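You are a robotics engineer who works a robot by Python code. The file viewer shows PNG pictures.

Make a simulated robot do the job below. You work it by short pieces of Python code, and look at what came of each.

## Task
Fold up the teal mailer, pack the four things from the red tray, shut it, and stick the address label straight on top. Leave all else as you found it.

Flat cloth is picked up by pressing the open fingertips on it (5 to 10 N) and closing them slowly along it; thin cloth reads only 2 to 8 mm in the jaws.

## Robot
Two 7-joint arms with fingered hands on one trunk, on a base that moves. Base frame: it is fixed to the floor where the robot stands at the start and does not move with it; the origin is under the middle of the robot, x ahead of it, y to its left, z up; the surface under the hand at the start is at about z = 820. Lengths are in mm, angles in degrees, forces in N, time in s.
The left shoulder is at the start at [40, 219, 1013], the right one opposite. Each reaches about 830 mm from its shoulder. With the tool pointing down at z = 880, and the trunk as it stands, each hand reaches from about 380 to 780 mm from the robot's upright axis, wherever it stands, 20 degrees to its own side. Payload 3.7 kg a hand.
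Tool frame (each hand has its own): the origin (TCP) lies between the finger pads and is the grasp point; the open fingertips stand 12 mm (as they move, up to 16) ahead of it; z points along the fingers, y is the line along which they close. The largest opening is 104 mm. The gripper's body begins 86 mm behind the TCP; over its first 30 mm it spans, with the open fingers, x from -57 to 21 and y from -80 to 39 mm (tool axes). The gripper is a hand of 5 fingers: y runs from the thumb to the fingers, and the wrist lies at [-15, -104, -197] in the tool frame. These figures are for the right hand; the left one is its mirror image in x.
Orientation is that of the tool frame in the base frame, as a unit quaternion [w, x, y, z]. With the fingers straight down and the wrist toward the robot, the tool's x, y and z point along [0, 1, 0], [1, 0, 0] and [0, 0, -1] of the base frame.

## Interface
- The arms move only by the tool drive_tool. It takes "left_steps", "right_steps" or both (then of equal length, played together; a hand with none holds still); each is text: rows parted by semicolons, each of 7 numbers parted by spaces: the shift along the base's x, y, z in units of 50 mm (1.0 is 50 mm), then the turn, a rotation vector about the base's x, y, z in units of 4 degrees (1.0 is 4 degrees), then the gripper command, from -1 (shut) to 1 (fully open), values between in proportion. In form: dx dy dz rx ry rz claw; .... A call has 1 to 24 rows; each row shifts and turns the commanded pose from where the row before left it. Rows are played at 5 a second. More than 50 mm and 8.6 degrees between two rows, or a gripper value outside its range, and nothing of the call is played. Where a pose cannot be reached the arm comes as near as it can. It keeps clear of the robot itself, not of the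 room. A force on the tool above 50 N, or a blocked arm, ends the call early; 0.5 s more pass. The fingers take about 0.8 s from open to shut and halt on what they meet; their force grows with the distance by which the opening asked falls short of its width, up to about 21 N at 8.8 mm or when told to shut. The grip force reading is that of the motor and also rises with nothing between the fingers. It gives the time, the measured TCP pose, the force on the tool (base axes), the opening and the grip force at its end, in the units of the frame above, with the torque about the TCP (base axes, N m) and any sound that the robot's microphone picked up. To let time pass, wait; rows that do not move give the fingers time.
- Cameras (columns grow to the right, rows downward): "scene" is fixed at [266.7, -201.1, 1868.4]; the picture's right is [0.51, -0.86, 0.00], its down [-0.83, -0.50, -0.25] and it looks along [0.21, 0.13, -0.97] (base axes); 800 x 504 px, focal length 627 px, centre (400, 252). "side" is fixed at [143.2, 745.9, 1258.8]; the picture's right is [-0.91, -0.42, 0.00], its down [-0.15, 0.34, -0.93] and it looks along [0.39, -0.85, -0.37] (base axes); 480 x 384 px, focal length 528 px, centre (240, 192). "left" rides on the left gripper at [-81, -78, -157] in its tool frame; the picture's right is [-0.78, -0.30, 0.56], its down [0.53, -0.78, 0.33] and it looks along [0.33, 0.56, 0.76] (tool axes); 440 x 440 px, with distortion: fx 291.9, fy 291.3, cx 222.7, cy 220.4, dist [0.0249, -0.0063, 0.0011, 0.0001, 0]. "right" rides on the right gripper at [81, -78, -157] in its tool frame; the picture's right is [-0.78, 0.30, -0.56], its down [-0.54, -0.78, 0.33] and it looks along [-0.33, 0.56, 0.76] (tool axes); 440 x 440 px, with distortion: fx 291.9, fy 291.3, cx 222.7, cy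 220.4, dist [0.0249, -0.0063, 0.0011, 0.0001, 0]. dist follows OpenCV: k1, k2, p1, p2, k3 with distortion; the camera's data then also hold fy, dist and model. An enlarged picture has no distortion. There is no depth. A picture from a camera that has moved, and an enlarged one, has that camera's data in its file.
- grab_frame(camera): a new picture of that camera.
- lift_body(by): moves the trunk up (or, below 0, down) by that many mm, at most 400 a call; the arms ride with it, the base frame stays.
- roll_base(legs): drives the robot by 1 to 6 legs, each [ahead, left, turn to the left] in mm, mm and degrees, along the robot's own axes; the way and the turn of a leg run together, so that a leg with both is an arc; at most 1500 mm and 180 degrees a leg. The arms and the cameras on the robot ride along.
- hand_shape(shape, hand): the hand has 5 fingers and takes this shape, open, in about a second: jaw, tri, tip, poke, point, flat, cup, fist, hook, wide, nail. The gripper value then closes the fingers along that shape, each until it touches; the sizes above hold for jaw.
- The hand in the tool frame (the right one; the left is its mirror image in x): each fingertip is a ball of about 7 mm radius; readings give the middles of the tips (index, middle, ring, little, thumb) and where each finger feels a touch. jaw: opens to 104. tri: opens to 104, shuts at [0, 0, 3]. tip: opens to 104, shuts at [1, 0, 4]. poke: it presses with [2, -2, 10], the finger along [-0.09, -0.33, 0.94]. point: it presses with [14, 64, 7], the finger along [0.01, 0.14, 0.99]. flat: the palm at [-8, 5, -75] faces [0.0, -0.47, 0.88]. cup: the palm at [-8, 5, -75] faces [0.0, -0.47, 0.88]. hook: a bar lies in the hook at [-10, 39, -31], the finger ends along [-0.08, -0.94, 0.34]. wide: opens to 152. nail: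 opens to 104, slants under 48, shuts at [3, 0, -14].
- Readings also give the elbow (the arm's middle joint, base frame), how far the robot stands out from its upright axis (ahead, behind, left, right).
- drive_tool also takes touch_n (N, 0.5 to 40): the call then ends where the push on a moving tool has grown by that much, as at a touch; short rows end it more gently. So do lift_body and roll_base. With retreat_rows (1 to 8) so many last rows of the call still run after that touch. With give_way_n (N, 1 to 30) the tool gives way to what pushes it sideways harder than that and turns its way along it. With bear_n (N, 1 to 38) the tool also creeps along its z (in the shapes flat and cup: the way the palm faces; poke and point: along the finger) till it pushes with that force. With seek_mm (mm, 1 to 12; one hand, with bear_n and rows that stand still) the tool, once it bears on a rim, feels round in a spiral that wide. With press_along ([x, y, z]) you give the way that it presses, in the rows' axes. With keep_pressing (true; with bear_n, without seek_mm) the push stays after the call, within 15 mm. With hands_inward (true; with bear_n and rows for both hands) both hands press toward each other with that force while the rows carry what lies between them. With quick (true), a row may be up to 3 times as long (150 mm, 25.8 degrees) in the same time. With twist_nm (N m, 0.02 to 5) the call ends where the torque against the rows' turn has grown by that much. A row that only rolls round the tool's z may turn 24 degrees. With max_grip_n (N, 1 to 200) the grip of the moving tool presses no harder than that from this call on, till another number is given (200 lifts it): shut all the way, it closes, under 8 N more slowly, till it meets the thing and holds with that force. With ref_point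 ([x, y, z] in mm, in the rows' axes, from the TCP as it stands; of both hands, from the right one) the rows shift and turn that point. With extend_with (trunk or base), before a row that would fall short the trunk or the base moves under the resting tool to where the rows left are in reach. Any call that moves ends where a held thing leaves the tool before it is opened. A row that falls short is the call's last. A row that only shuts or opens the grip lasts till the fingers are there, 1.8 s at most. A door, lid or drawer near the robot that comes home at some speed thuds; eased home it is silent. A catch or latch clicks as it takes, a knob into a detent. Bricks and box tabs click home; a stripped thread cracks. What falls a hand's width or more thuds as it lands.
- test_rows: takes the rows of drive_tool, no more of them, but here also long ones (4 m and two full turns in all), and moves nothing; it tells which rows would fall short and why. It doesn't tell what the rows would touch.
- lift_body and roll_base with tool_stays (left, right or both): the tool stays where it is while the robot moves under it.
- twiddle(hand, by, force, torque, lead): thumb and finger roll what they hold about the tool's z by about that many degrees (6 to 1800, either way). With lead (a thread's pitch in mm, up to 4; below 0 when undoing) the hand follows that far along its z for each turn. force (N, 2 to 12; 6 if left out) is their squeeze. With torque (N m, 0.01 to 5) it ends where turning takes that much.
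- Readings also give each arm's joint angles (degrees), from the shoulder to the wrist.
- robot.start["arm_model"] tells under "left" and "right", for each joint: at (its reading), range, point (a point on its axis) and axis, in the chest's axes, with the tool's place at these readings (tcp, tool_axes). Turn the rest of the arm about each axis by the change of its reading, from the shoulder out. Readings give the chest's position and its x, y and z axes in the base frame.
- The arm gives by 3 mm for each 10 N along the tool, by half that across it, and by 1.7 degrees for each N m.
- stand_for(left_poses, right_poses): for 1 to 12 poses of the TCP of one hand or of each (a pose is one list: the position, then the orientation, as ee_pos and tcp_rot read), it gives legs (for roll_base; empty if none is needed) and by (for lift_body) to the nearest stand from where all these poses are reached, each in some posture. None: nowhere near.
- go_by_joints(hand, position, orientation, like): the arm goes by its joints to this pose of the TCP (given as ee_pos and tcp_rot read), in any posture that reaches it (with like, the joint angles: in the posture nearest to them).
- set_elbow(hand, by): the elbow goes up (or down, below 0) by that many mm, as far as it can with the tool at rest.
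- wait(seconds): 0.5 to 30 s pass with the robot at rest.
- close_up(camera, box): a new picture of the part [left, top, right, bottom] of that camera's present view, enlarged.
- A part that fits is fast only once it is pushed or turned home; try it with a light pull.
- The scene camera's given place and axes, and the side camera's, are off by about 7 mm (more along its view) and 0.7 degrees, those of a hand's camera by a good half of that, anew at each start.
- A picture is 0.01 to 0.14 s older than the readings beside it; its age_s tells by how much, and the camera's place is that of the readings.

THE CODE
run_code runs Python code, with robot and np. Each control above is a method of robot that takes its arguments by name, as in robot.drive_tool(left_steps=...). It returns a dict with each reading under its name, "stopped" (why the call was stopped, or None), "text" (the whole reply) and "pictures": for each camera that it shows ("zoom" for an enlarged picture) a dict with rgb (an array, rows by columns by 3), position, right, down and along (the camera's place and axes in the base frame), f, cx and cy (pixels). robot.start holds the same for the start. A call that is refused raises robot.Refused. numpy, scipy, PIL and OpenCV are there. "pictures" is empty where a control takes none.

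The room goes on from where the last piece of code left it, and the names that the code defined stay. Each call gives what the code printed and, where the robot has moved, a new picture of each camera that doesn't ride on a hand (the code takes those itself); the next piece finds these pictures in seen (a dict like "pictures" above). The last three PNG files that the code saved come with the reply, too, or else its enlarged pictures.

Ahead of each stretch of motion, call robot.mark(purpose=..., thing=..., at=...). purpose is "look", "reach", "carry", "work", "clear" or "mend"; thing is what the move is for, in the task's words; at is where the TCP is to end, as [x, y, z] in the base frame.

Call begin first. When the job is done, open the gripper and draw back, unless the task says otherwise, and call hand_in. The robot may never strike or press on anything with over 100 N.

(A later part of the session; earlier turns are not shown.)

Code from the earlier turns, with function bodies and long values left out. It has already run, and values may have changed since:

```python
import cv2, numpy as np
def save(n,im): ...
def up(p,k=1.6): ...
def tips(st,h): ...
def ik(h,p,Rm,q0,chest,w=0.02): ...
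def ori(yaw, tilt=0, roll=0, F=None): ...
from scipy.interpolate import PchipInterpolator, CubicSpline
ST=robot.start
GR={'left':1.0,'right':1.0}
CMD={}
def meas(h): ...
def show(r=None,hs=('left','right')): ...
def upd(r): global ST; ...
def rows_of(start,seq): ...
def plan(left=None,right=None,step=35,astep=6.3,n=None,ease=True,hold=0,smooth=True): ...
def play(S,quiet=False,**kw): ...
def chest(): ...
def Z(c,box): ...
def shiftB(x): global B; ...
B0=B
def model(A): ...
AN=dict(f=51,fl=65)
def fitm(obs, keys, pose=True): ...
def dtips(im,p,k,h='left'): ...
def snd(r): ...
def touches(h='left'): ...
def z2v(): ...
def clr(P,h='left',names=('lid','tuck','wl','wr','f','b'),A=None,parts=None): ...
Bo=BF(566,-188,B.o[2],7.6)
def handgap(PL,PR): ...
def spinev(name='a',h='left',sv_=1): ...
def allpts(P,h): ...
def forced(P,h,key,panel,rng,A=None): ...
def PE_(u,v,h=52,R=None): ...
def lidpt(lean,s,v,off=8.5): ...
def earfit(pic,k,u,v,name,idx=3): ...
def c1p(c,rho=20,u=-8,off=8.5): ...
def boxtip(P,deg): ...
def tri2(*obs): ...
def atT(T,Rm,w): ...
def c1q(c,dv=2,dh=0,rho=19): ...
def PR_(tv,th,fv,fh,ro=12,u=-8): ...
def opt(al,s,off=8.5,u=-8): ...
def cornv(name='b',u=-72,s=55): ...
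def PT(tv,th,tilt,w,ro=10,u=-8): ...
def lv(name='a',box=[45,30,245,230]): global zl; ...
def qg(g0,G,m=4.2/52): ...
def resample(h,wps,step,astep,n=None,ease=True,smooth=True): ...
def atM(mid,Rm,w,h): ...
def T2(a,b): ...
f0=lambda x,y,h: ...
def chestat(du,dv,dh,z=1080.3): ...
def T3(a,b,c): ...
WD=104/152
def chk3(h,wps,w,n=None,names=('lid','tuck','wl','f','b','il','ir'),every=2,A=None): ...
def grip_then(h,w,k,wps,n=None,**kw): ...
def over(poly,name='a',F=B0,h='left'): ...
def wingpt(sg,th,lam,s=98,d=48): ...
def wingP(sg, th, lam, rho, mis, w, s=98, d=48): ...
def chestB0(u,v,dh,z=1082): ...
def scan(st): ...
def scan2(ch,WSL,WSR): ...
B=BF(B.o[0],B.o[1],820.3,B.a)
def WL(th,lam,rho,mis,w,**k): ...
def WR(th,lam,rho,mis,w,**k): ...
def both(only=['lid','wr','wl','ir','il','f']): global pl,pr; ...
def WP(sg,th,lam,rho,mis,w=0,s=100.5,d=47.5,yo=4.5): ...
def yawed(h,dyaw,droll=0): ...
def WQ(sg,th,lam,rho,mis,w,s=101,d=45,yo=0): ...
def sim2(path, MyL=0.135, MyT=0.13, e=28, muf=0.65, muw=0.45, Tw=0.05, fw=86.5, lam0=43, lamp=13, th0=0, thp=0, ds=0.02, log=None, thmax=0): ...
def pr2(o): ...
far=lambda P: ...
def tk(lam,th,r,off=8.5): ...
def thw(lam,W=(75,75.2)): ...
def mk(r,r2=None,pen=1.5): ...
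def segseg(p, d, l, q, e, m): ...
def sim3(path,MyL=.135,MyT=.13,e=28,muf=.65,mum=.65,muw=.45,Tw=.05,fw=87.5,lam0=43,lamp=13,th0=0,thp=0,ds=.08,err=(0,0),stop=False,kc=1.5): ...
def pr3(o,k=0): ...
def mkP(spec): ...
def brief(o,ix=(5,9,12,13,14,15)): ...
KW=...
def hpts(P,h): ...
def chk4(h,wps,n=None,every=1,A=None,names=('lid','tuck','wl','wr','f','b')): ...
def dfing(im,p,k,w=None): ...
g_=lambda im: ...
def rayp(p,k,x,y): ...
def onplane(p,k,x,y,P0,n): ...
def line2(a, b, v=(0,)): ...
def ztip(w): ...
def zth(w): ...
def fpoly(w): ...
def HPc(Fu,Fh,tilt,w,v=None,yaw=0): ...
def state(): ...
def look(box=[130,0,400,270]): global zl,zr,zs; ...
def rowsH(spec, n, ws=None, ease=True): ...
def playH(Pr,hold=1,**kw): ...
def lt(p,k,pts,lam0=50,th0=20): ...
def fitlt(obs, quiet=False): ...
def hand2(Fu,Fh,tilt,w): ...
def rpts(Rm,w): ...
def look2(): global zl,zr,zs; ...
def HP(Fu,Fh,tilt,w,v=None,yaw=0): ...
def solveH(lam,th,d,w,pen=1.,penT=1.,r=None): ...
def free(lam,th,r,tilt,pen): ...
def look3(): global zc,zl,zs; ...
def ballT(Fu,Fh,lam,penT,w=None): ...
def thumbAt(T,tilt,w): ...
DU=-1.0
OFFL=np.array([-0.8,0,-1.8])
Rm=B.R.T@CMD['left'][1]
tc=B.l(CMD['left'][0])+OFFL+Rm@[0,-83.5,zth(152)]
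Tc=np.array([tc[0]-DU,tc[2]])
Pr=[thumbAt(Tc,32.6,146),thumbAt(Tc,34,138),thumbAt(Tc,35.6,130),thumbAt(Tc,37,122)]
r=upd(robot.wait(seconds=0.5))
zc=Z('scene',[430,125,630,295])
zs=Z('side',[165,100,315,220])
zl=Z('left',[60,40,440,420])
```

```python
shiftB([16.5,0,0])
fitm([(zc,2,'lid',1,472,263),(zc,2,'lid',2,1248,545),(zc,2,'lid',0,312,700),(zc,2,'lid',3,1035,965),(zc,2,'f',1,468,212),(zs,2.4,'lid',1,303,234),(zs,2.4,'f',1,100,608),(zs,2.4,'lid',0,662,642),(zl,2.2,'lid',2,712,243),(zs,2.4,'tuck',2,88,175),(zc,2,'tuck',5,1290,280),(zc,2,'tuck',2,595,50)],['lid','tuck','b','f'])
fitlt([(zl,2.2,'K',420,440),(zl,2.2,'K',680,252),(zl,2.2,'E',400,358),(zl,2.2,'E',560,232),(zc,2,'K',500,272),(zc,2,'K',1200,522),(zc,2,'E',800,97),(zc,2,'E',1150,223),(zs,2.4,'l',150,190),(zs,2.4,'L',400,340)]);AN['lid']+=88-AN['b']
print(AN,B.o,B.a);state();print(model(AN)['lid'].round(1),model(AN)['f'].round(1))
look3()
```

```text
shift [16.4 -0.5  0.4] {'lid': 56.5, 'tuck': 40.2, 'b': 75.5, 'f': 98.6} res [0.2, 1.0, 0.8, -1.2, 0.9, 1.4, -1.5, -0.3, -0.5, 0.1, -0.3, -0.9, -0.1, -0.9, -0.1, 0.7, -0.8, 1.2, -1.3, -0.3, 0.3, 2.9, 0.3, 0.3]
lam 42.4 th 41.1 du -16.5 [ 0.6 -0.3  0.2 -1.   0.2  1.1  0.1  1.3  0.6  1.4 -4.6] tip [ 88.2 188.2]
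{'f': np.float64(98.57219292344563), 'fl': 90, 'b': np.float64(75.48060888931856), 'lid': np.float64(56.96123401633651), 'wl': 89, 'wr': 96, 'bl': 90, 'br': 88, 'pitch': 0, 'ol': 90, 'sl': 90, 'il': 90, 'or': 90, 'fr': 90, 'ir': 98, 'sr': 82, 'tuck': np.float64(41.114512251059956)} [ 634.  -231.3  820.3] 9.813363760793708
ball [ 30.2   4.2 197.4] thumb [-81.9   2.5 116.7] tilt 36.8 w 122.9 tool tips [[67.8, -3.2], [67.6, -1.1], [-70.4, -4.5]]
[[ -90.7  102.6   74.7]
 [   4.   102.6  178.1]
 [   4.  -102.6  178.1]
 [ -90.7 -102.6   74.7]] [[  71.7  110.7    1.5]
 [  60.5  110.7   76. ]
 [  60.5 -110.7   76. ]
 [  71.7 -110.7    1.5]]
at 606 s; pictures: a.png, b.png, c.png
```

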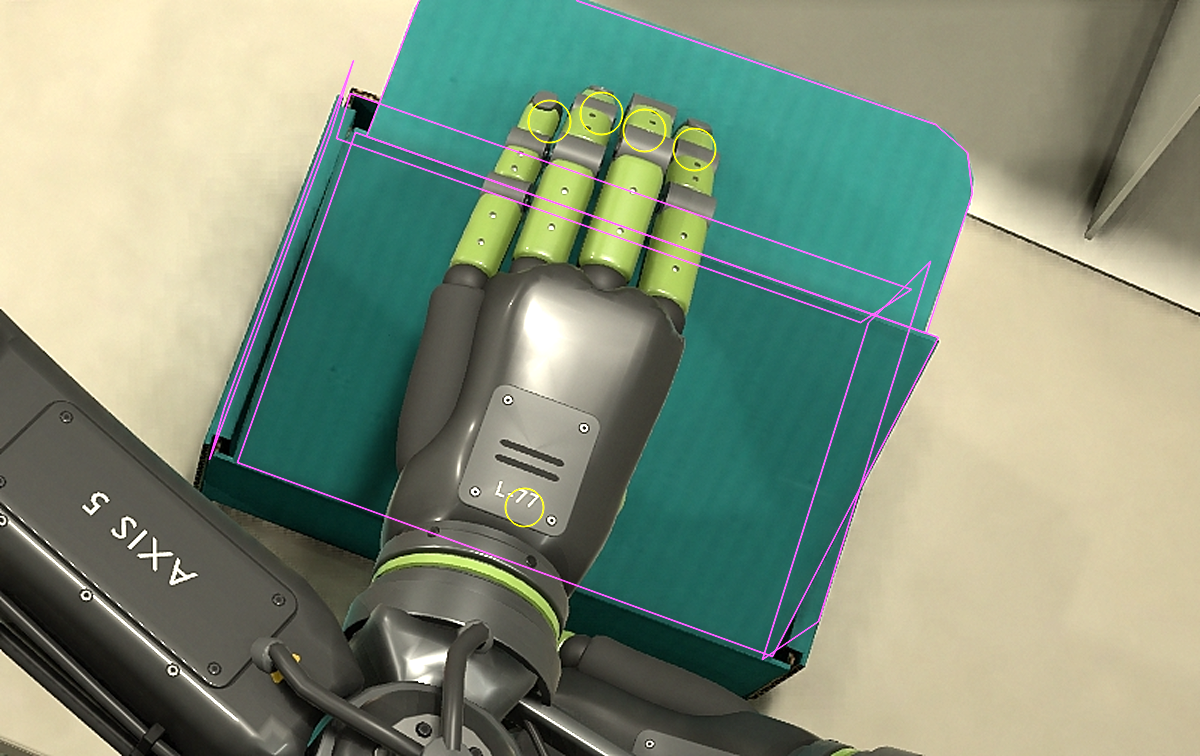

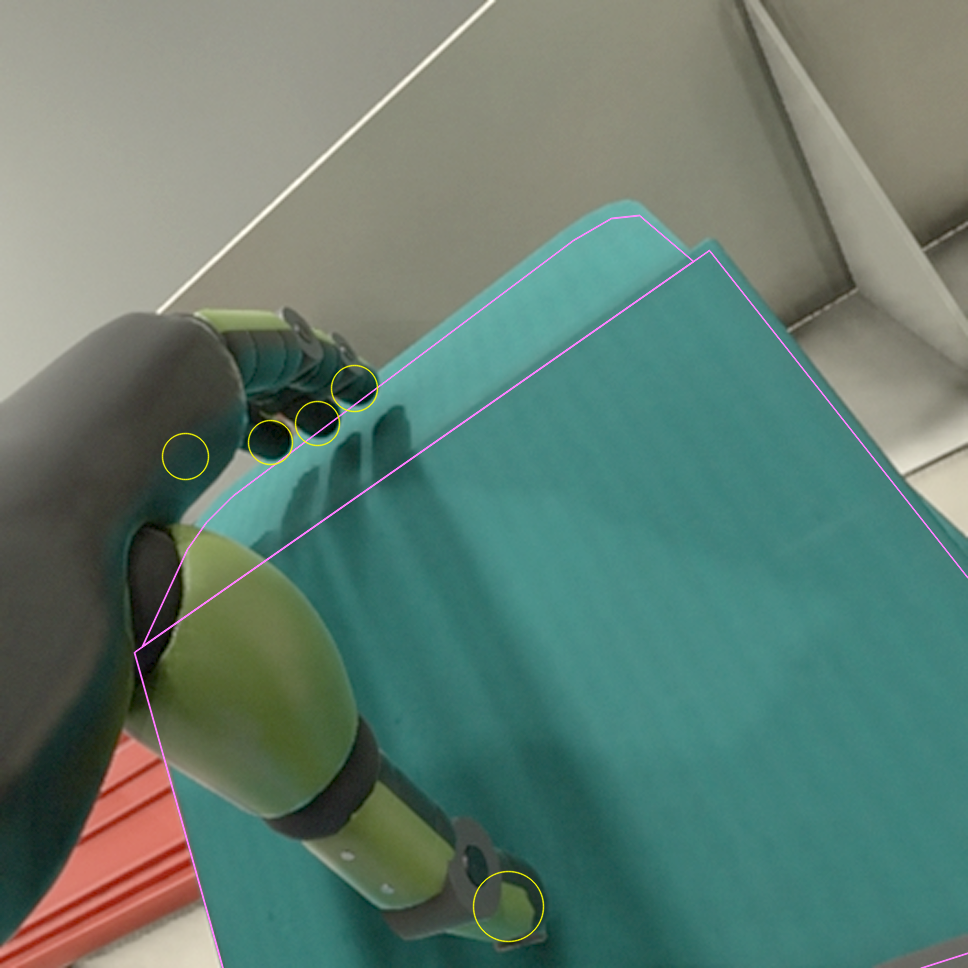

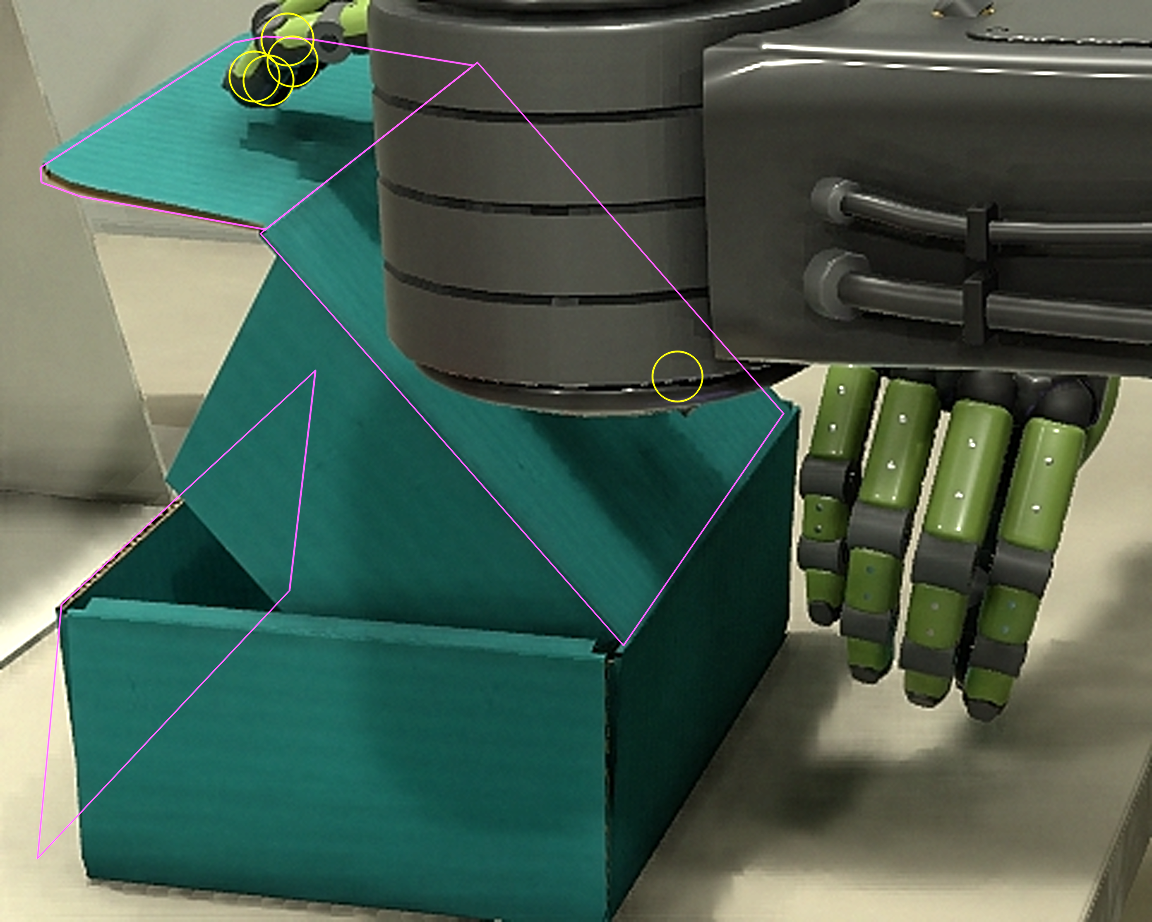

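```python
shiftB([-16.2,0,0]);AN.update(b=87.9,f=86.3,lid=42.4+2.1,tuck=41,wr=89);DU=-0.3
print(B.o,B.a);state();W=(GR['left']+1)*76;print(W,B.l(meas('right')[0]),B.l(tips(ST,'right'))[3])
def free(lam,th,r,tilt,pen): q=tk(lam,th,r,8.5-pen);return (q[0],q[1],tilt,W)
P=[(46.7,197.4,36.8,W),free(42.4,41,45,30,-3),free(42.4,41,45,26,0),free(45,55,45,16,1.3),free(49,72,45,5,2.8),free(53,88,45,-6,3.5),free(58,103,45,-15,3.8),free(63,103,45,-17,3.8),free(68,101,45,-18,3.6)]
print([hand2(*p)[4].round(0).tolist() for p in P])
S0=dict(lam0=42.4,lamp=25,th0=41,thp=40,kc=1.0,stop=True,fw=86.3,e=40,MyT=.17,MyL=.17,Tw=.07)
pr3(sim3(P,**S0))
for kw in KW[:-2]+(dict(MyT=.24,MyL=.17),dict(MyT=.2,MyL=.12,Tw=.04),dict(MyT=.14,MyL=.22,Tw=.12)): print(kw,brief(sim3(P,**{**S0,**kw}),(2,3,5,6,7)))
```

```text
[ 618.  -234.1  820.3] 9.813363760793708
ball [ 46.4   4.2 197.4] thumb [-65.7   2.5 116.7] tilt 36.8 w 122.9 tool tips [[67.8, -3.2], [67.6, -1.1], [-70.4, -4.5]]
122.00000000000001 [-144.1  -34.6   27.5] [-105.2  -13.4   50.6]
[[-63.0, 116.0], [-55.0, 130.0], [-59.0, 135.0], [-61.0, 139.0], [-63.0, 140.0], [-66.0, 145.0], [-68.0, 147.0], [-64.0, 139.0], [-60.0, 130.0]]
[64.0, 197.0, 30.0, 122.0] lam 42 th 41 X 0.0 F 0.0 0.0 tip 84 190 {}
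[64.0, 194.0, 26.0, 122.0] lam 42 th 42 X 0.0 F -0.1 -0.3 tip 85 188 {'Dt': (0.2, 46, 0)}
[70.0, 176.0, 16.0, 122.0] lam 45 th 54 X 0.0 F -0.5 -1.6 tip 90 165 {'Dt': (1.6, 45, 0)}
[73.0, 151.0, 5.0, 122.0] lam 50 th 70 X 0.0 F -2.2 -2.4 tip 90 135 {'Dt': (3.2, 43, 0)}
[70.0, 130.0, -6.0, 122.0] lam 54 th 85 X -1.0 F -3.4 -2.6 tip 83 110 {'Dt': (4.3, 43, 0)}
[64.0, 110.0, -15.0, 122.0] lam 59 th 101 X -1.0 F -3.6 -2.5 tip 69 87 {'Dt': (4.3, 43, 0)}
[66.0, 98.0, -17.0, 122.0] lam 64 th 101 X -1.0 F -3.6 -2.3 tip 69 75 {'Dt': (4.0, 43, 0)}
[69.0, 86.0, -18.0, 122.0] lam 69 th 99 X -1.0 F -3.5 -2.0 tip 70 62 {'Dt': (3.8, 42, 0)}
[-3.6, 0.0, -2.7]
{'err': (2, 0)} 45/54 x0.0 | 50/69 x0.0 | 59/99 x-1.0 | 64/99 x-1.0 | 69/97 x-1.0 tip 73 64 [-3.4, 0.0, -2.6]
{'err': (-2, 0)} 45/55 x0.0 | 50/71 x0.0 | 60/103 x-1.0 | 65/103 x-1.0 | 70/101 x-1.0 tip 68 60 [-3.9, 0.0, -2.9]
{'err': (0, 2)} 45/53 x0.0 | 49/69 x0.0 | 58/100 x-1.0 | 63/101 x-1.0 | 68/99 x-1.0 tip 71 65 [-3.6, 0.1, -2.7]
{'err': (0, -2)} 45/56 x0.0 | 50/71 x0.0 | 60/101 x-1.0 | 65/101 x-1.0 | 70/99 x-1.0 tip 70 60 [-3.7, 0.1, -2.7]
{'muf': 0.45, 'mum': 0.3} 45/54 x0.0 | 50/70 x0.0 | 59/101 x-1.0 | 64/101 x-1.0 | 69/99 x-1.0 tip 70 62 [-3.6, 0.0, -2.7]
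{'muf': 0.9} 45/55 x0.0 | 50/70 x0.0 | 59/101 x-1.0 | 64/101 x-1.0 | 69/99 x-1.0 tip 70 63 [-3.6, 0.0, -2.7]
{'MyT': 0.18, 'MyL': 0.19} 45/55 x0.0 | 50/70 x0.0 | 59/101 x-1.0 | 64/101 x-1.0 | 69/99 x-1.0 tip 71 63 [-3.8, 0.0, -2.9]
{'MyT': 0.09, 'MyL': 0.095} 45/55 x0.0 | 50/72 x0.0 | 59/105 x0.0 | 64/105 x0.0 | 70/103 x0.0 tip 66 61 [-2.1, 0.3, -1.7]
{'Tw': 0.1} 45/55 x0.0 | 50/70 x0.0 | 59/101 x-1.0 | 64/101 x-1.0 | 69/99 x-1.0 tip 70 63 [-3.5, 0.1, -2.8]
{'Tw': 0.01} 44/57 x0.0 | 49/72 x-0.3 | 58/101 x-1.0 | 63/102 x-1.0 | 68/100 x-1.0 tip 70 65 [-3.6, 0.2, -2.3]
{'kc': 3} 45/56 x0.0 | 50/73 x0.0 | 60/105 x-1.0 | 65/105 x-1.0 | 70/102 x-1.0 tip 66 61 [-3.8, 0.0, -2.7]
{'MyT': 0.24, 'MyL': 0.17} 45/53 x0.0 | 50/67 x-1.0 | 59/98 x-1.0 | 64/99 x-1.0 | 69/97 x-1.0 tip 73 63 [-5.3, 0.0, -3.3]
{'MyT': 0.2, 'MyL': 0.12, 'Tw': 0.04} 46/53 x0.0 | 51/67 x-1.0 | 60/99 x-1.0 | 65/100 x-1.0 | 70/98 x-1.0 tip 72 62 [-4.6, 0.0, -2.7]
{'MyT': 0.14, 'MyL': 0.22, 'Tw': 0.12} 44/56 x0.0 | 49/72 x0.0 | 59/103 x0.0 | 62/104 x0.0 | 61/105 x0.0 tip 64 81 [-2.7, 0.4, -3.0]
at 606 s; pictures: none, as the robot has not moved
```

```python
OFFL=np.array([-1.5,1.0,-1.2])
key=[(46.7,197.4,36.8,W),free(42.4,41,45,30,-3),free(42.4,41,45,26,0),free(45,55,45,16,1.3),free(49,72,45,5,3),free(53,88,45,-6,4.2),free(57,103,45,-15,5)]
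def smoothP(key,n):
    K_=np.array(key,float);c=np.r_[0,np.cumsum(np.maximum(np.linalg.norm(np.diff(K_[:,:2],axis=0),axis=1),1.6*abs(np.diff(K_[:,2]))))]
    t=np.arange(1,n+1)/n;t=t-0.4*np.sin(2*np.pi*t)/(2*np.pi)
    return [tuple(x) for x in PchipInterpolator(c,K_)(t*c[-1])]
Pr=smoothP(key,18);print(np.round(Pr,0)[:,:3].tolist())
SL=[HPc(*p)[:2]+(GR['left'],) for p in Pr];SL+=[SL[-1]]*3
p0,R0_=CMD['right'];d=B.R@np.array([19.8,0,0]);f_=[.12,.38,.68,.9,1]
SR=[(p0+d*(f_[i] if i<5 else 1),R0_,GR['right']) for i in range(len(SL))]
print([handgap(a[:2]+(122,),b[:2]+(26,))[0] for a,b in zip(SL,SR)])
print([clr(a[:2]+(122,),'left',names=('lid',),A={**AN,'lid':l+2.1},parts=('thumb','palm'))[0] for a,l in((SL[5],43),(SL[10],49),(SL[-1],57))])
t_=robot.test_rows(left_steps=';'.join(rows_of(CMD['left'],SL)),right_steps=';'.join(rows_of(CMD['right'],SR)))['text'];print(t_[:100])
if t_.startswith('every row'):
    robot.mark(purpose='work',thing="fold the mailer's tuck flap",at=SL[-1][0].tolist())
    r=play({'left':SL,'right':SR});state();touches('right')
    AN.update(lid=57+2.1,tuck=103);look3()
```

```text
[[52.0, 197.0, 36.0], [58.0, 197.0, 34.0], [62.0, 197.0, 32.0], [64.0, 197.0, 30.0], [64.0, 194.0, 26.0], [66.0, 189.0, 22.0], [69.0, 181.0, 19.0], [71.0, 173.0, 15.0], [72.0, 165.0, 11.0], [73.0, 156.0, 8.0], [73.0, 148.0, 4.0], [72.0, 141.0, 0.0], [70.0, 134.0, -4.0], [69.0, 128.0, -7.0], [67.0, 123.0, -9.0], [66.0, 119.0, -11.0], [64.0, 116.0, -13.0], [62.0, 112.0, -15.0]]
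[34, 37, 37, 33, 31, 31, 31, 31, 30, 30, 30, 30, 30, 31, 31, 32, 32, 32, 32, 32, 32]
[(23, 'thumb', 'lid'), (32, 'thumb', 'lid'), (33, 'palm', 'lid')]
every row is in reach
left fingertips at the last pose, as now bent (base frame): [[680.0, -230.0, 9
t 610.9 stopped None {'left_mean force': [3.97, -0.54, 2.04], 'left_touch': [[-5.4, 61.8, -0.1], [11.3, 64.3, 2.2], None, None, None], 'right_mean force': [-2.5, -0.5, 0.19], 'right_touch': [None, None, None, [-53.1, 27.8, -30.8], None]}
  left tcp [ -2.1  -0.2 129.6] err [1.4 0.8 0.2] F [ 3.9 -1.1  3.4] w 122.8 gf 0.0 elbow [-122.  294.  281.] q [ 92.   0. -76.  76.  66. -99.  76.]
    tips [[63.0, -6.5, 115.7], [63.6, 10.8, 113.3], [66.4, 26.4, 117.2], [68.1, 42.3, 137.9], [-66.5, 0.2, 151.0]]
  right tcp [-124.7  -35.    28. ] err [-0.9  0.   0. ] F [-2.9  0.1  0.5] w 26.5 gf 0.0 elbow [-353. -375.  166.] q [ 52.  60. -57. 116. 109. -58. -60.]
    tips [[-131.1, -14.6, 27.9], [-114.4, -14.0, 30.3], [-98.2, -14.5, 36.1], [-86.7, -15.2, 51.6], [-122.5, -54.8, 20.4]]
ball [ 63.3   2.1 114.5] thumb [-66.5   0.2 151. ] tilt -14.8 w 122.8 tool tips [[66.5, -3.2], [67.6, -1.1], [-67.8, -4.2]]
touch 0 [ 57.7  -6.  113.9]
touch 1 [ 59.6  10.7 111. ]
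touch 3 [-78.8 -13.7  72.5]
at 611 s; pictures: scene, side, a.png, b.png, c.png
```

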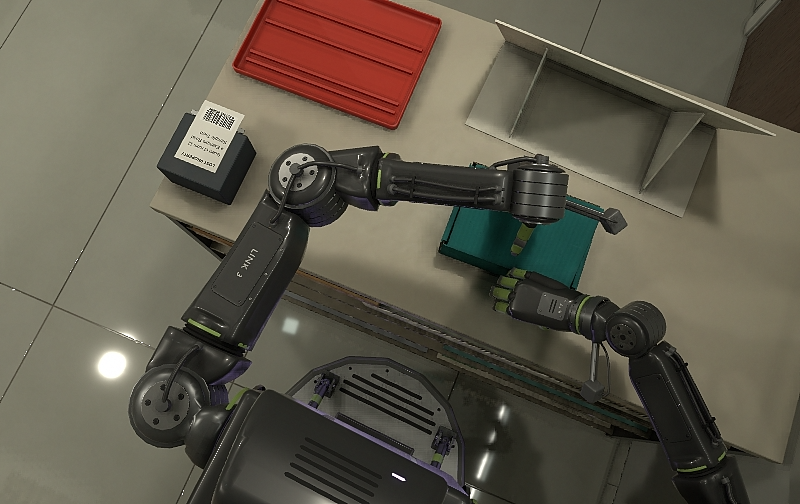

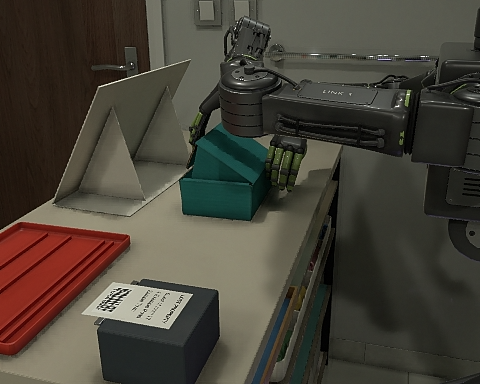

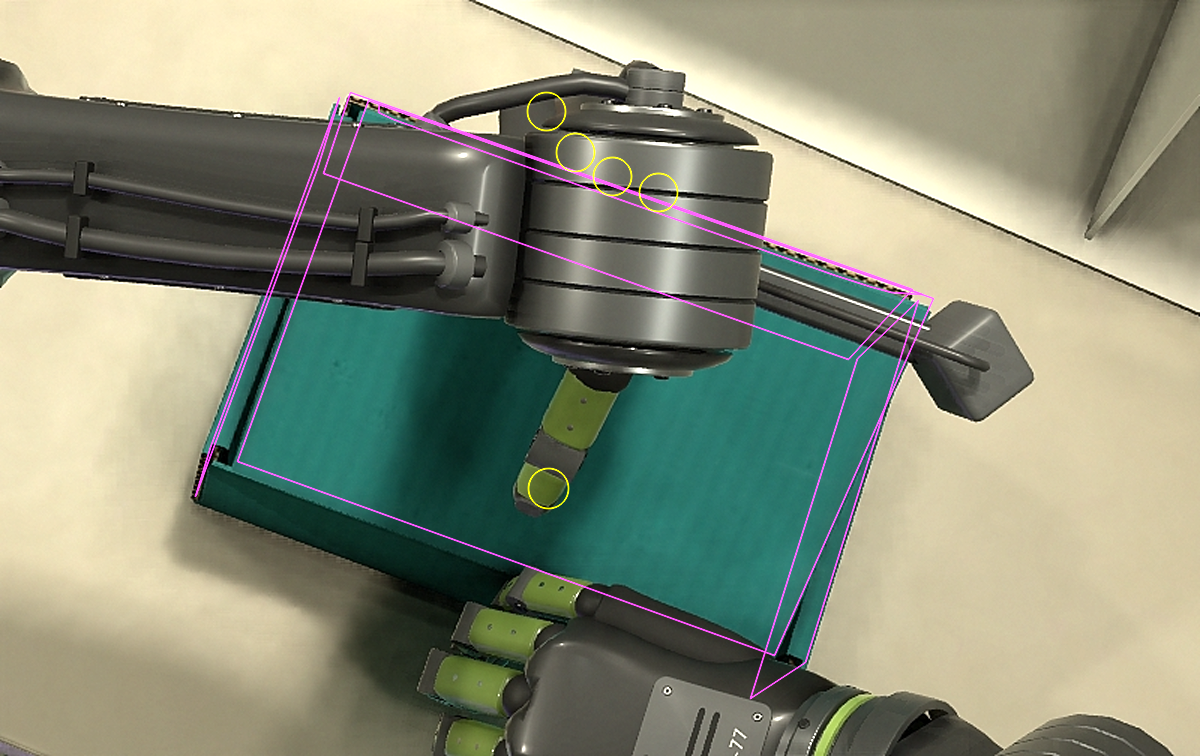

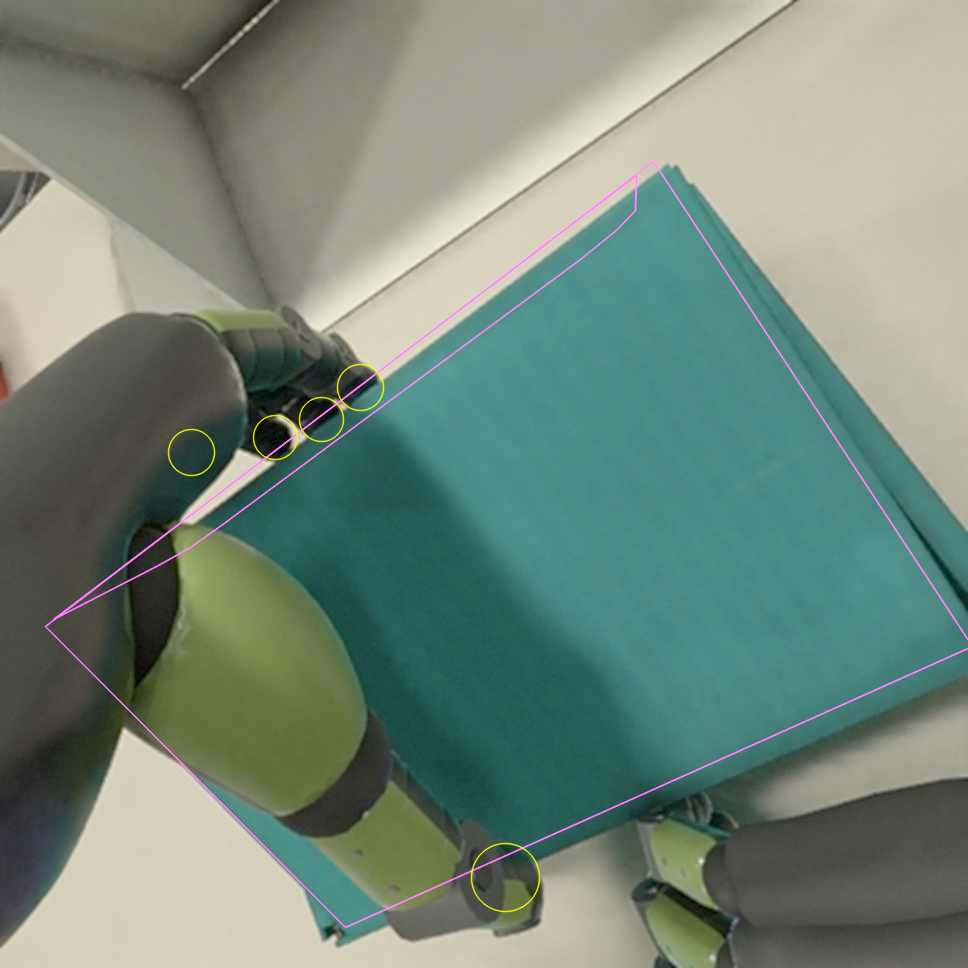

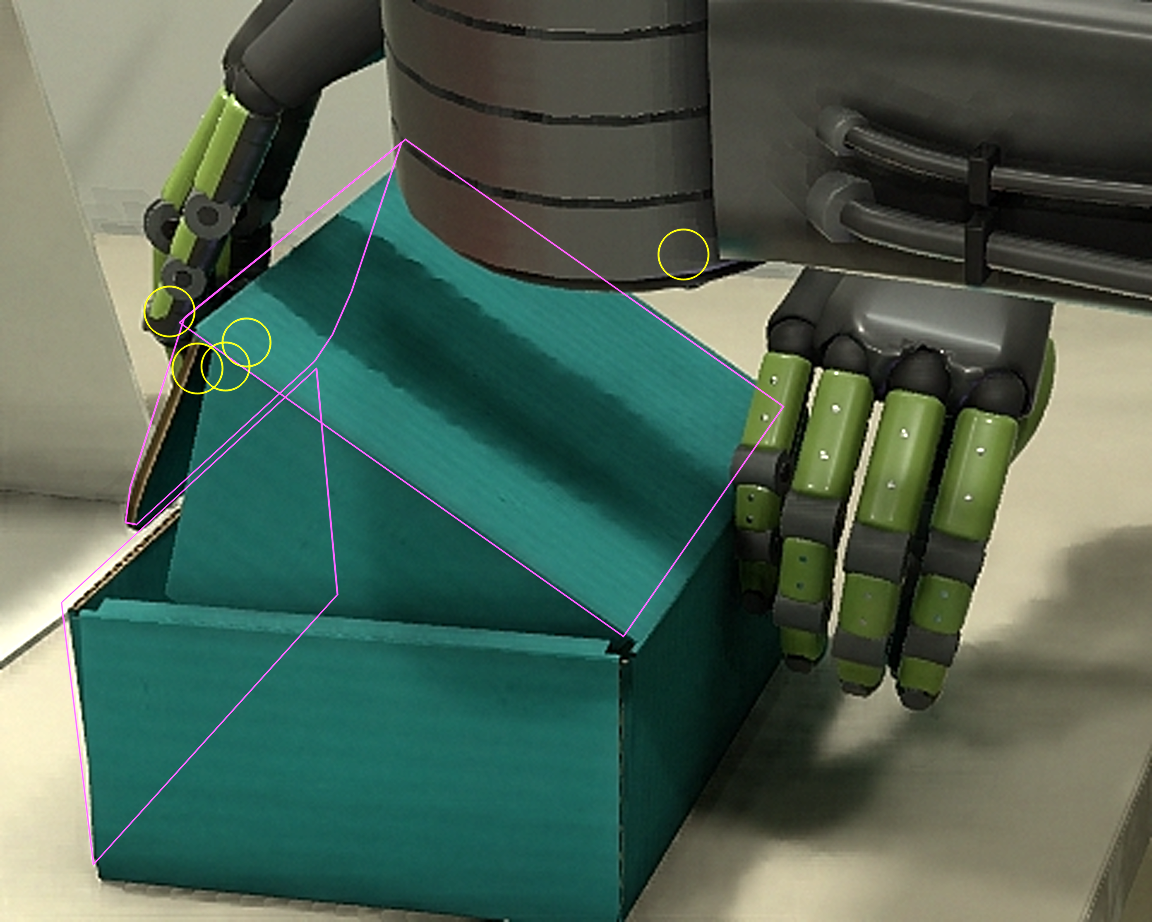

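```python
Hc=np.array([-77.2-DU,77.]);b0=np.array(Pr[-1][:2])-Hc
def rotc(a,dr=0):
    c,s=np.cos(np.radians(a)),np.sin(np.radians(a));v=np.array([c*b0[0]+s*b0[1],-s*b0[0]+c*b0[1]]);return Hc+v*(1+dr/np.linalg.norm(v))
Pe=[(*rotc(a,dr),t,W) for a,dr,t in((1.2,-.3,-15.5),(3.2,-.6,-16),(5.6,-.6,-17),(8,-.3,-18),(10,0,-18.5),(11.6,.3,-19))];print(np.round(Pe,1).tolist(),hand2(*Pe[-1]).round(0).tolist())
print(handgap(HPc(*Pe[-1])[:2]+(122,),CMD['right']+(26,)))
robot.mark(purpose='work',thing="tuck the mailer's flap in",at=HPc(*Pe[-1])[0].tolist())
r=playH(Pe,2);state();show(r,['right']);snd(r)
AN.update(lid=68.5+2.1,tuck=101);look3()
```

```text
[[62.4, 109.4, -15.5, 122.0], [63.1, 104.4, -16.0, 122.0], [64.2, 98.6, -17.0, 122.0], [65.2, 92.7, -18.0, 122.0], [66.0, 87.7, -18.5, 122.0], [66.5, 83.7, -19.0, 122.0]] [[48.0, 171.0], [68.0, 127.0], [70.0, 101.0], [67.0, 84.0], [-62.0, 129.0], [1.0, 104.0]]
(26, 'thumb', 'fing')
t 613.0 stopped None {'left_mean force': [3.55, 0.03, 2.08], 'left_touch': [[-6.4, 62.9, 0.2], [11.1, 63.7, 2.0], None, None, None], 'right_mean force': [-3.09, -0.64, 0.4], 'right_touch': [None, None, None, [-53.6, 28.9, -31.4], None]}
  left tcp [  0.7  -1.6 106.7] err [-1.6 -0.6  1.4] F [ 5.1 -0.7  3.6] w 121.5 gf 0.1 elbow [-122.  291.  263.] q [ 89.  -1. -76.  72.  67. -97.  73.]
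    tips [[65.7, -7.0, 86.7], [65.8, 8.6, 85.1], [68.0, 25.2, 89.4], [71.2, 41.2, 109.9], [-62.1, -1.4, 132.6]]
ball [65.8  0.8 85.9] thumb [-62.1  -1.4 132.6] tilt -18.9 w 121.5 tool tips [[68.0, -2.1], [68.5, -0.7], [-67.8, -4.2]]
touch 0 [60.2 -8.2 86.2]
touch 1 [60.4  9.3 84.1]
t 613.0 stopped None {'left_mean force': [3.55, 0.03, 2.08], 'left_touch': [[-6.4, 62.9, 0.2], [11.1, 63.7, 2.0], None, None, None], 'right_mean force': [-3.09, -0.64, 0.4], 'right_touch': [None, None, None, [-53.6, 28.9, -31.4], None]}
  right tcp [-124.7  -35.1   27.9] err [-0.9 -0.1 -0.1] F [-3.7 -0.5  0.4] w 26.5 gf 0.0 elbow [-353. -375.  166.] q [ 52.  60. -57. 116. 109. -58. -60.]
    tips [[-131.2, -14.7, 27.8], [-114.5, -14.0, 30.2], [-98.2, -14.5, 36.0], [-85.3, -14.6, 50.4], [-122.5, -54.9, 20.3]]
sound: []
at 613 s; pictures: scene, side, a.png, b.png, c.png
```

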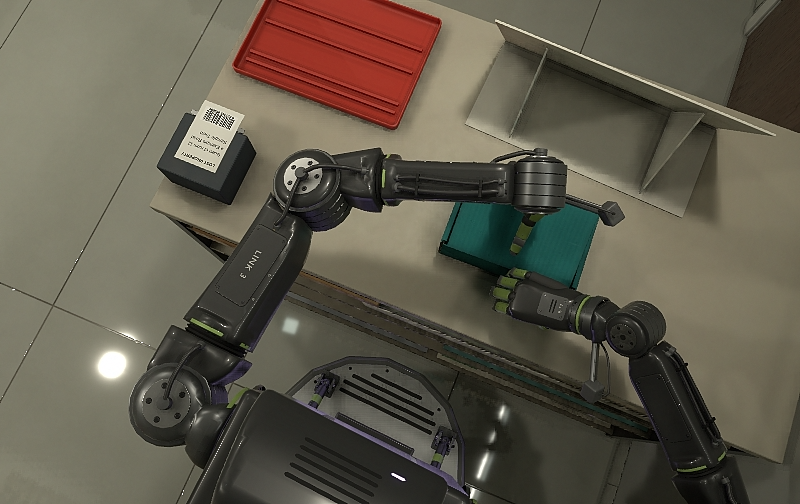

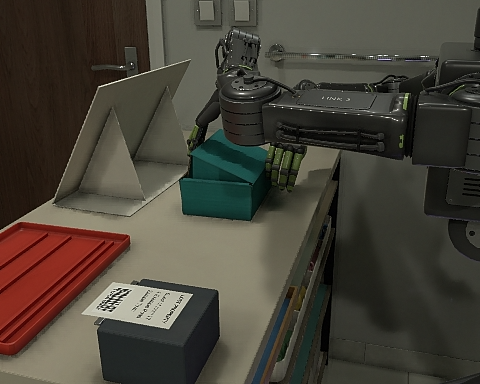

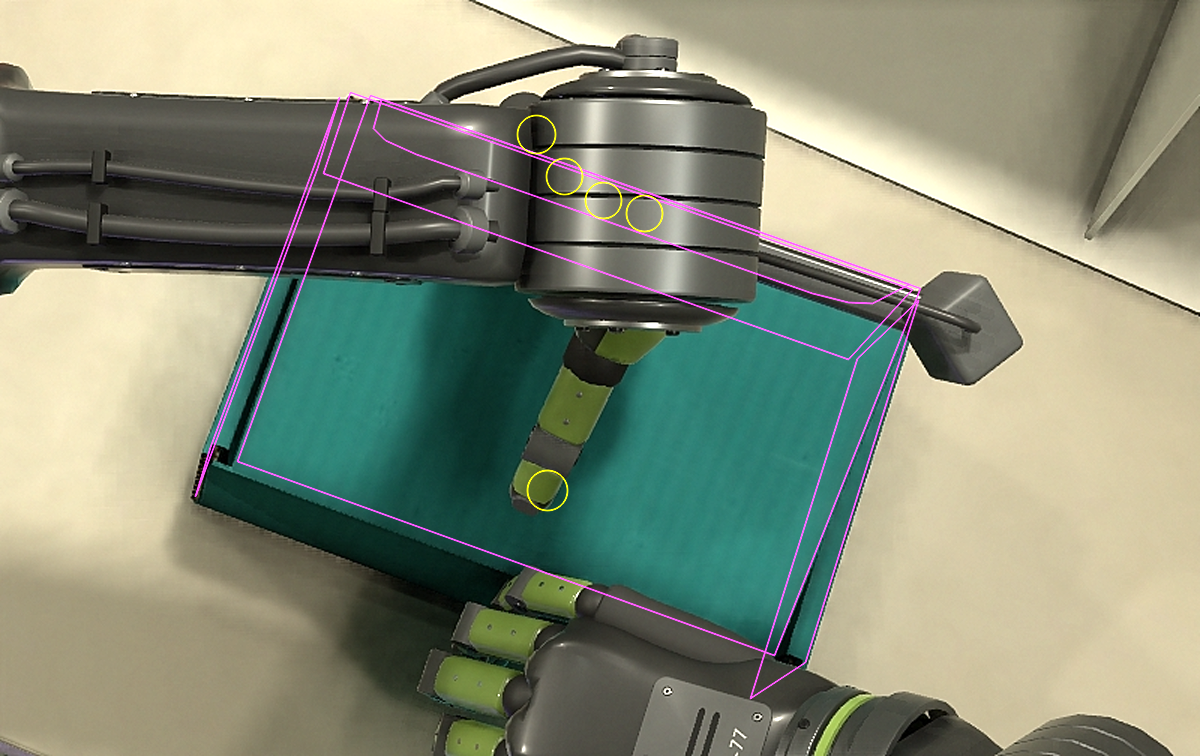

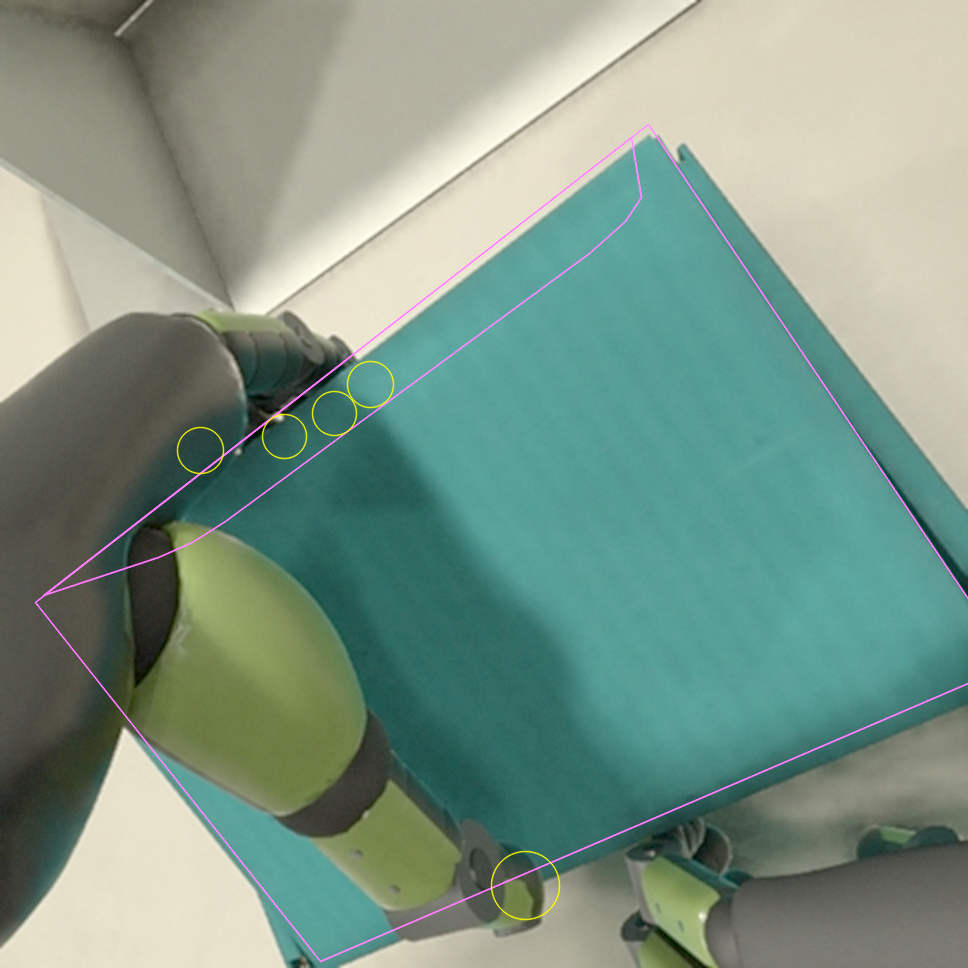

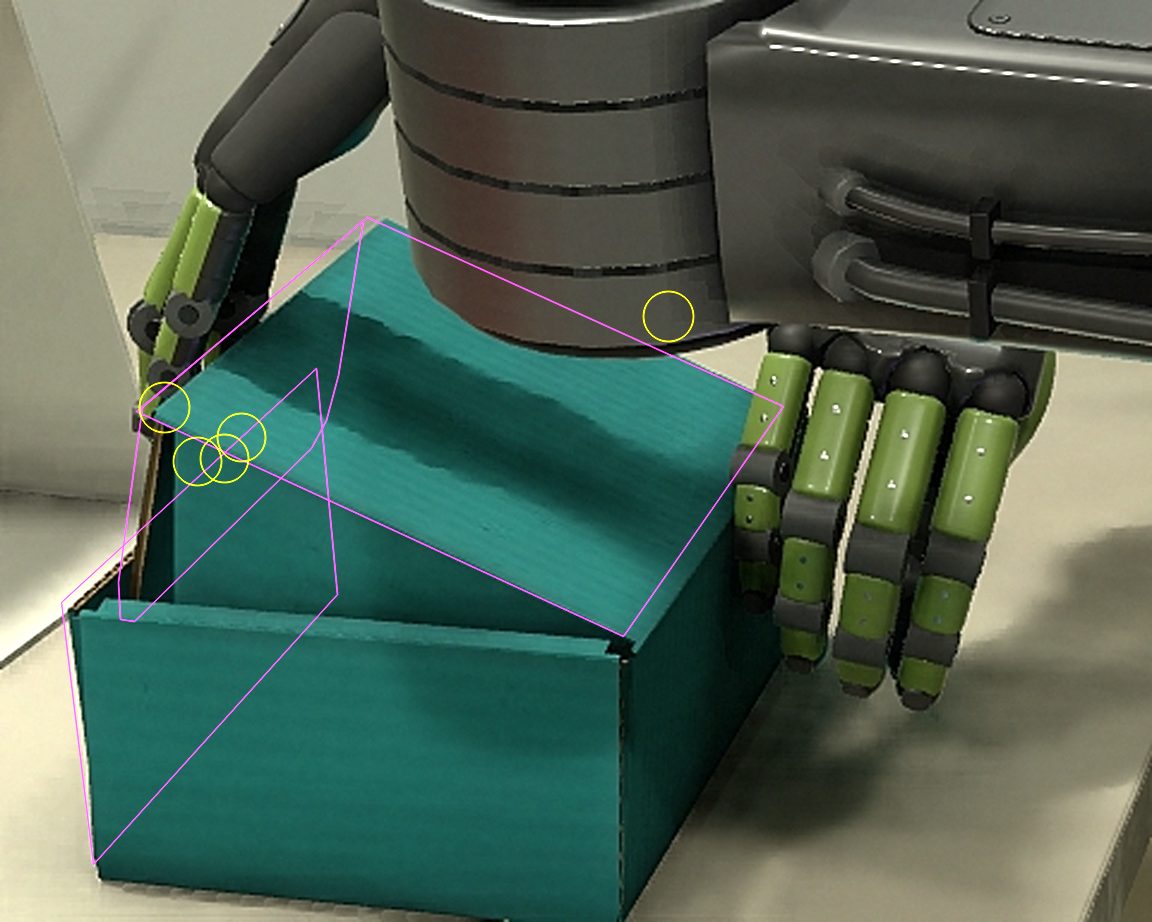

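```python
pL=B.l(CMD['left'][0]);pR=B.l(CMD['right'][0]);print(pL,pR)
Rlab=ori(-89.5,0,0,B0);tl=B0.w([-14,470,150])
wL=[(B.w(pL+[15,0,2]),CMD['left'][1]),(B.w(pL+[22,12,40]),ori(-3,-15,0)),(B.w([10,90,190]),ori(-20,-8,0)),(B.w([-10,290,195]),ori(-55,-2,0),100*WD),(tl,Rlab,96*WD)]
wR=[(B.w(pR+[-4,0,1]),CMD['right'][1]),(B.w(pR+[-9,-4,25]),ori(92,11,-9)),(B.w([-126,-46,112]),ori(90,6,-9)),(B.w([-60,-42,138]),ori(88,3,-9)),(B.w([22,-32,143]),ori(88,2,-9))]
AN['wl']=AN['wr']=89
SL=plan(left=wL,n=24)['left'];SR0=plan(right=wR,n=20)['right'];SR=[(CMD['right'][0],CMD['right'][1],GR['right'])]*2+SR0+[SR0[-1]]*2
q=np.array(ST['left_joint angles']);qr=np.array(ST['right_joint angles'])
for i,(a,b) in enumerate(zip(SL,SR)):
    q,e_,pts=ik('left',a[0],a[1],q,chest());qr,e2,pr_=ik('right',b[0],b[1],qr,chest());wl_=(a[2]+1)*76
    print(i,B.l(a[0]).round(0),clr(a[:2]+(wl_,),'left',names=('lid','tuck','f'))[0],q.round(0).astype(int).tolist(),'e%.0f'%e_,'|',B.l(b[0]).round(0),clr(b[:2]+(26,),'right',names=('lid','b'))[0],'elb',B0.l(pr_[3]).round(0),'e%.0f'%e2,handgap(a[:2]+(wl_,),b[:2]+(26,))[0])
za=Z('side',[70,265,230,384]);save('a',np.clip(up(za,2.4)*1.2,0,255))
zb=Z('scene',[150,90,270,210]);save('b',np.clip(up(zb,1.8)*1.2,0,255))
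```

```text
[  2.3  -1.  105.3] [-123.8  -35.    28. ]
0 [ 19.  -0. 109.] (6, 'fing', 'f') [90, -2, -77, 67, 67, -96, 69] e0 | [-124.  -35.   28.] (3, 'fing', 'b') elb [-333. -463.  167.] e0 41
1 [ 23.   5. 131.] (21, 'fing', 'tuck') [92, -1, -76, 69, 67, -97, 68] e0 | [-124.  -35.   28.] (3, 'fing', 'b') elb [-333. -463.  167.] e0 55
2 [ 25.  14. 149.] (27, 'fing', 'lid') [94, 1, -75, 71, 67, -97, 66] e0 | [-130.  -36.   32.] (8, 'fing', 'b') elb [-336. -466.  170.] e0 71
3 [ 23.  27. 163.] (31, 'fing', 'lid') [94, 5, -74, 75, 68, -97, 64] e0 | [-132.  -37.   42.] (10, 'fing', 'b') elb [-335. -467.  176.] e0 82
4 [ 19.  46. 175.] (37, 'fing', 'lid') [95, 9, -73, 81, 69, -96, 61] e0 | [-133.  -39.   54.] (11, 'fing', 'b') elb [-332. -468.  181.] e0 95
5 [ 14.  68. 185.] (44, 'fing', 'lid') [95, 14, -71, 87, 70, -96, 58] e0 | [-133.  -41.   65.] (13, 'fing', 'b') elb [-329. -468.  186.] e0 110
6 [ 10.  91. 190.] (48, 'fing', 'lid') [94, 19, -70, 92, 70, -95, 54] e0 | [-132.  -42.   78.] (21, 'fing', 'b') elb [-326. -467.  192.] e0 127
7 [  6. 116. 191.] (49, 'fing', 'lid') [93, 24, -68, 97, 72, -93, 48] e0 | [-130.  -44.   92.] (27, 'fing', 'b') elb [-321. -466.  197.] e0 149
8 [  2. 144. 193.] (49, 'fing', 'lid') [92, 30, -66, 101, 75, -91, 42] e0 | [-128.  -45.  105.] (34, 'fing', 'b') elb [-315. -465.  203.] e0 174
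9 [ -2. 174. 193.] (58, 'fing', 'lid') [90, 36, -64, 104, 78, -89, 34] e0 | [-125.  -46.  114.] (40, 'fing', 'b') elb [-309. -462.  207.] e0 182
10 [ -6. 206. 194.] (77, 'fing', 'lid') [88, 42, -61, 106, 82, -87, 26] e0 | [-117.  -46.  121.] (43, 'fing', 'b') elb [-301. -458.  209.] e0 192
11 [ -8. 239. 195.] (101, 'fing', 'lid') [86, 47, -59, 106, 86, -86, 16] e0 | [-103.  -45.  128.] (43, 'fing', 'lid') elb [-289. -451.  211.] e0 204
12 [-10. 271. 195.] (131, 'fing', 'lid') [84, 52, -56, 106, 91, -85, 5] e0 | [-86. -44. 133.] (42, 'fing', 'lid') elb [-277. -442.  214.] e0 222
13 [-10. 301. 195.] (157, 'fing', 'lid') [82, 56, -54, 103, 96, -85, -5] e0 | [-70. -43. 137.] (39, 'fing', 'lid') elb [-265. -433.  216.] e0 243
14 [ -9. 331. 193.] (181, 'fing', 'table') [80, 59, -52, 100, 100, -86, -15] e0 | [-55. -42. 138.] (35, 'fing', 'lid') elb [-255. -426.  217.] e0 266
15 [ -8. 360. 191.] (179, 'fing', 'table') [79, 62, -51, 97, 104, -87, -24] e0 | [-43. -40. 140.] (32, 'fing', 'lid') elb [-247. -418.  219.] e0 290
16 [ -8. 387. 187.] (175, 'fing', 'table') [78, 63, -50, 93, 107, -90, -33] e0 | [-30. -39. 141.] (28, 'fing', 'lid') elb [-240. -411.  220.] e0 314
17 [ -6. 413. 182.] (170, 'fing', 'table') [77, 65, -49, 88, 109, -92, -41] e0 | [-19. -38. 142.] (25, 'fing', 'lid') elb [-233. -404.  221.] e0 337
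18 [ -5. 437. 177.] (165, 'fing', 'table') [76, 65, -49, 84, 111, -95, -49] e0 | [ -8. -36. 142.] (21, 'fing', 'lid') elb [-227. -397.  223.] e0 359
19 [ -3. 461. 171.] (160, 'fing', 'table') [76, 65, -49, 79, 111, -99, -56] e0 | [  2. -35. 143.] (18, 'fing', 'lid') elb [-221. -391.  224.] e0 380
20 [ -1. 482. 165.] (155, 'fing', 'table') [77, 65, -49, 73, 111, -102, -63] e0 | [ 12. -33. 143.] (14, 'fing', 'lid') elb [-215. -384.  226.] e0 400
21 [  1. 503. 160.] (149, 'fing', 'table') [77, 64, -49, 68, 111, -105, -70] e0 | [ 22. -32. 143.] (11, 'fing', 'lid') elb [-210. -377.  228.] e0 419
22 [  4. 523. 154.] (143, 'fing', 'table') [78, 62, -50, 61, 109, -109, -77] e0 | [ 22. -32. 143.] (11, 'fing', 'lid') elb [-210. -377.  228.] e0 440
23 [  7. 543. 148.] (138, 'fing', 'table') [80, 61, -51, 54, 107, -112, -84] e0 | [ 22. -32. 143.] (11, 'fing', 'lid') elb [-210. -377.  228.] e0 459
at 613 s; pictures: a.png, b.png
```

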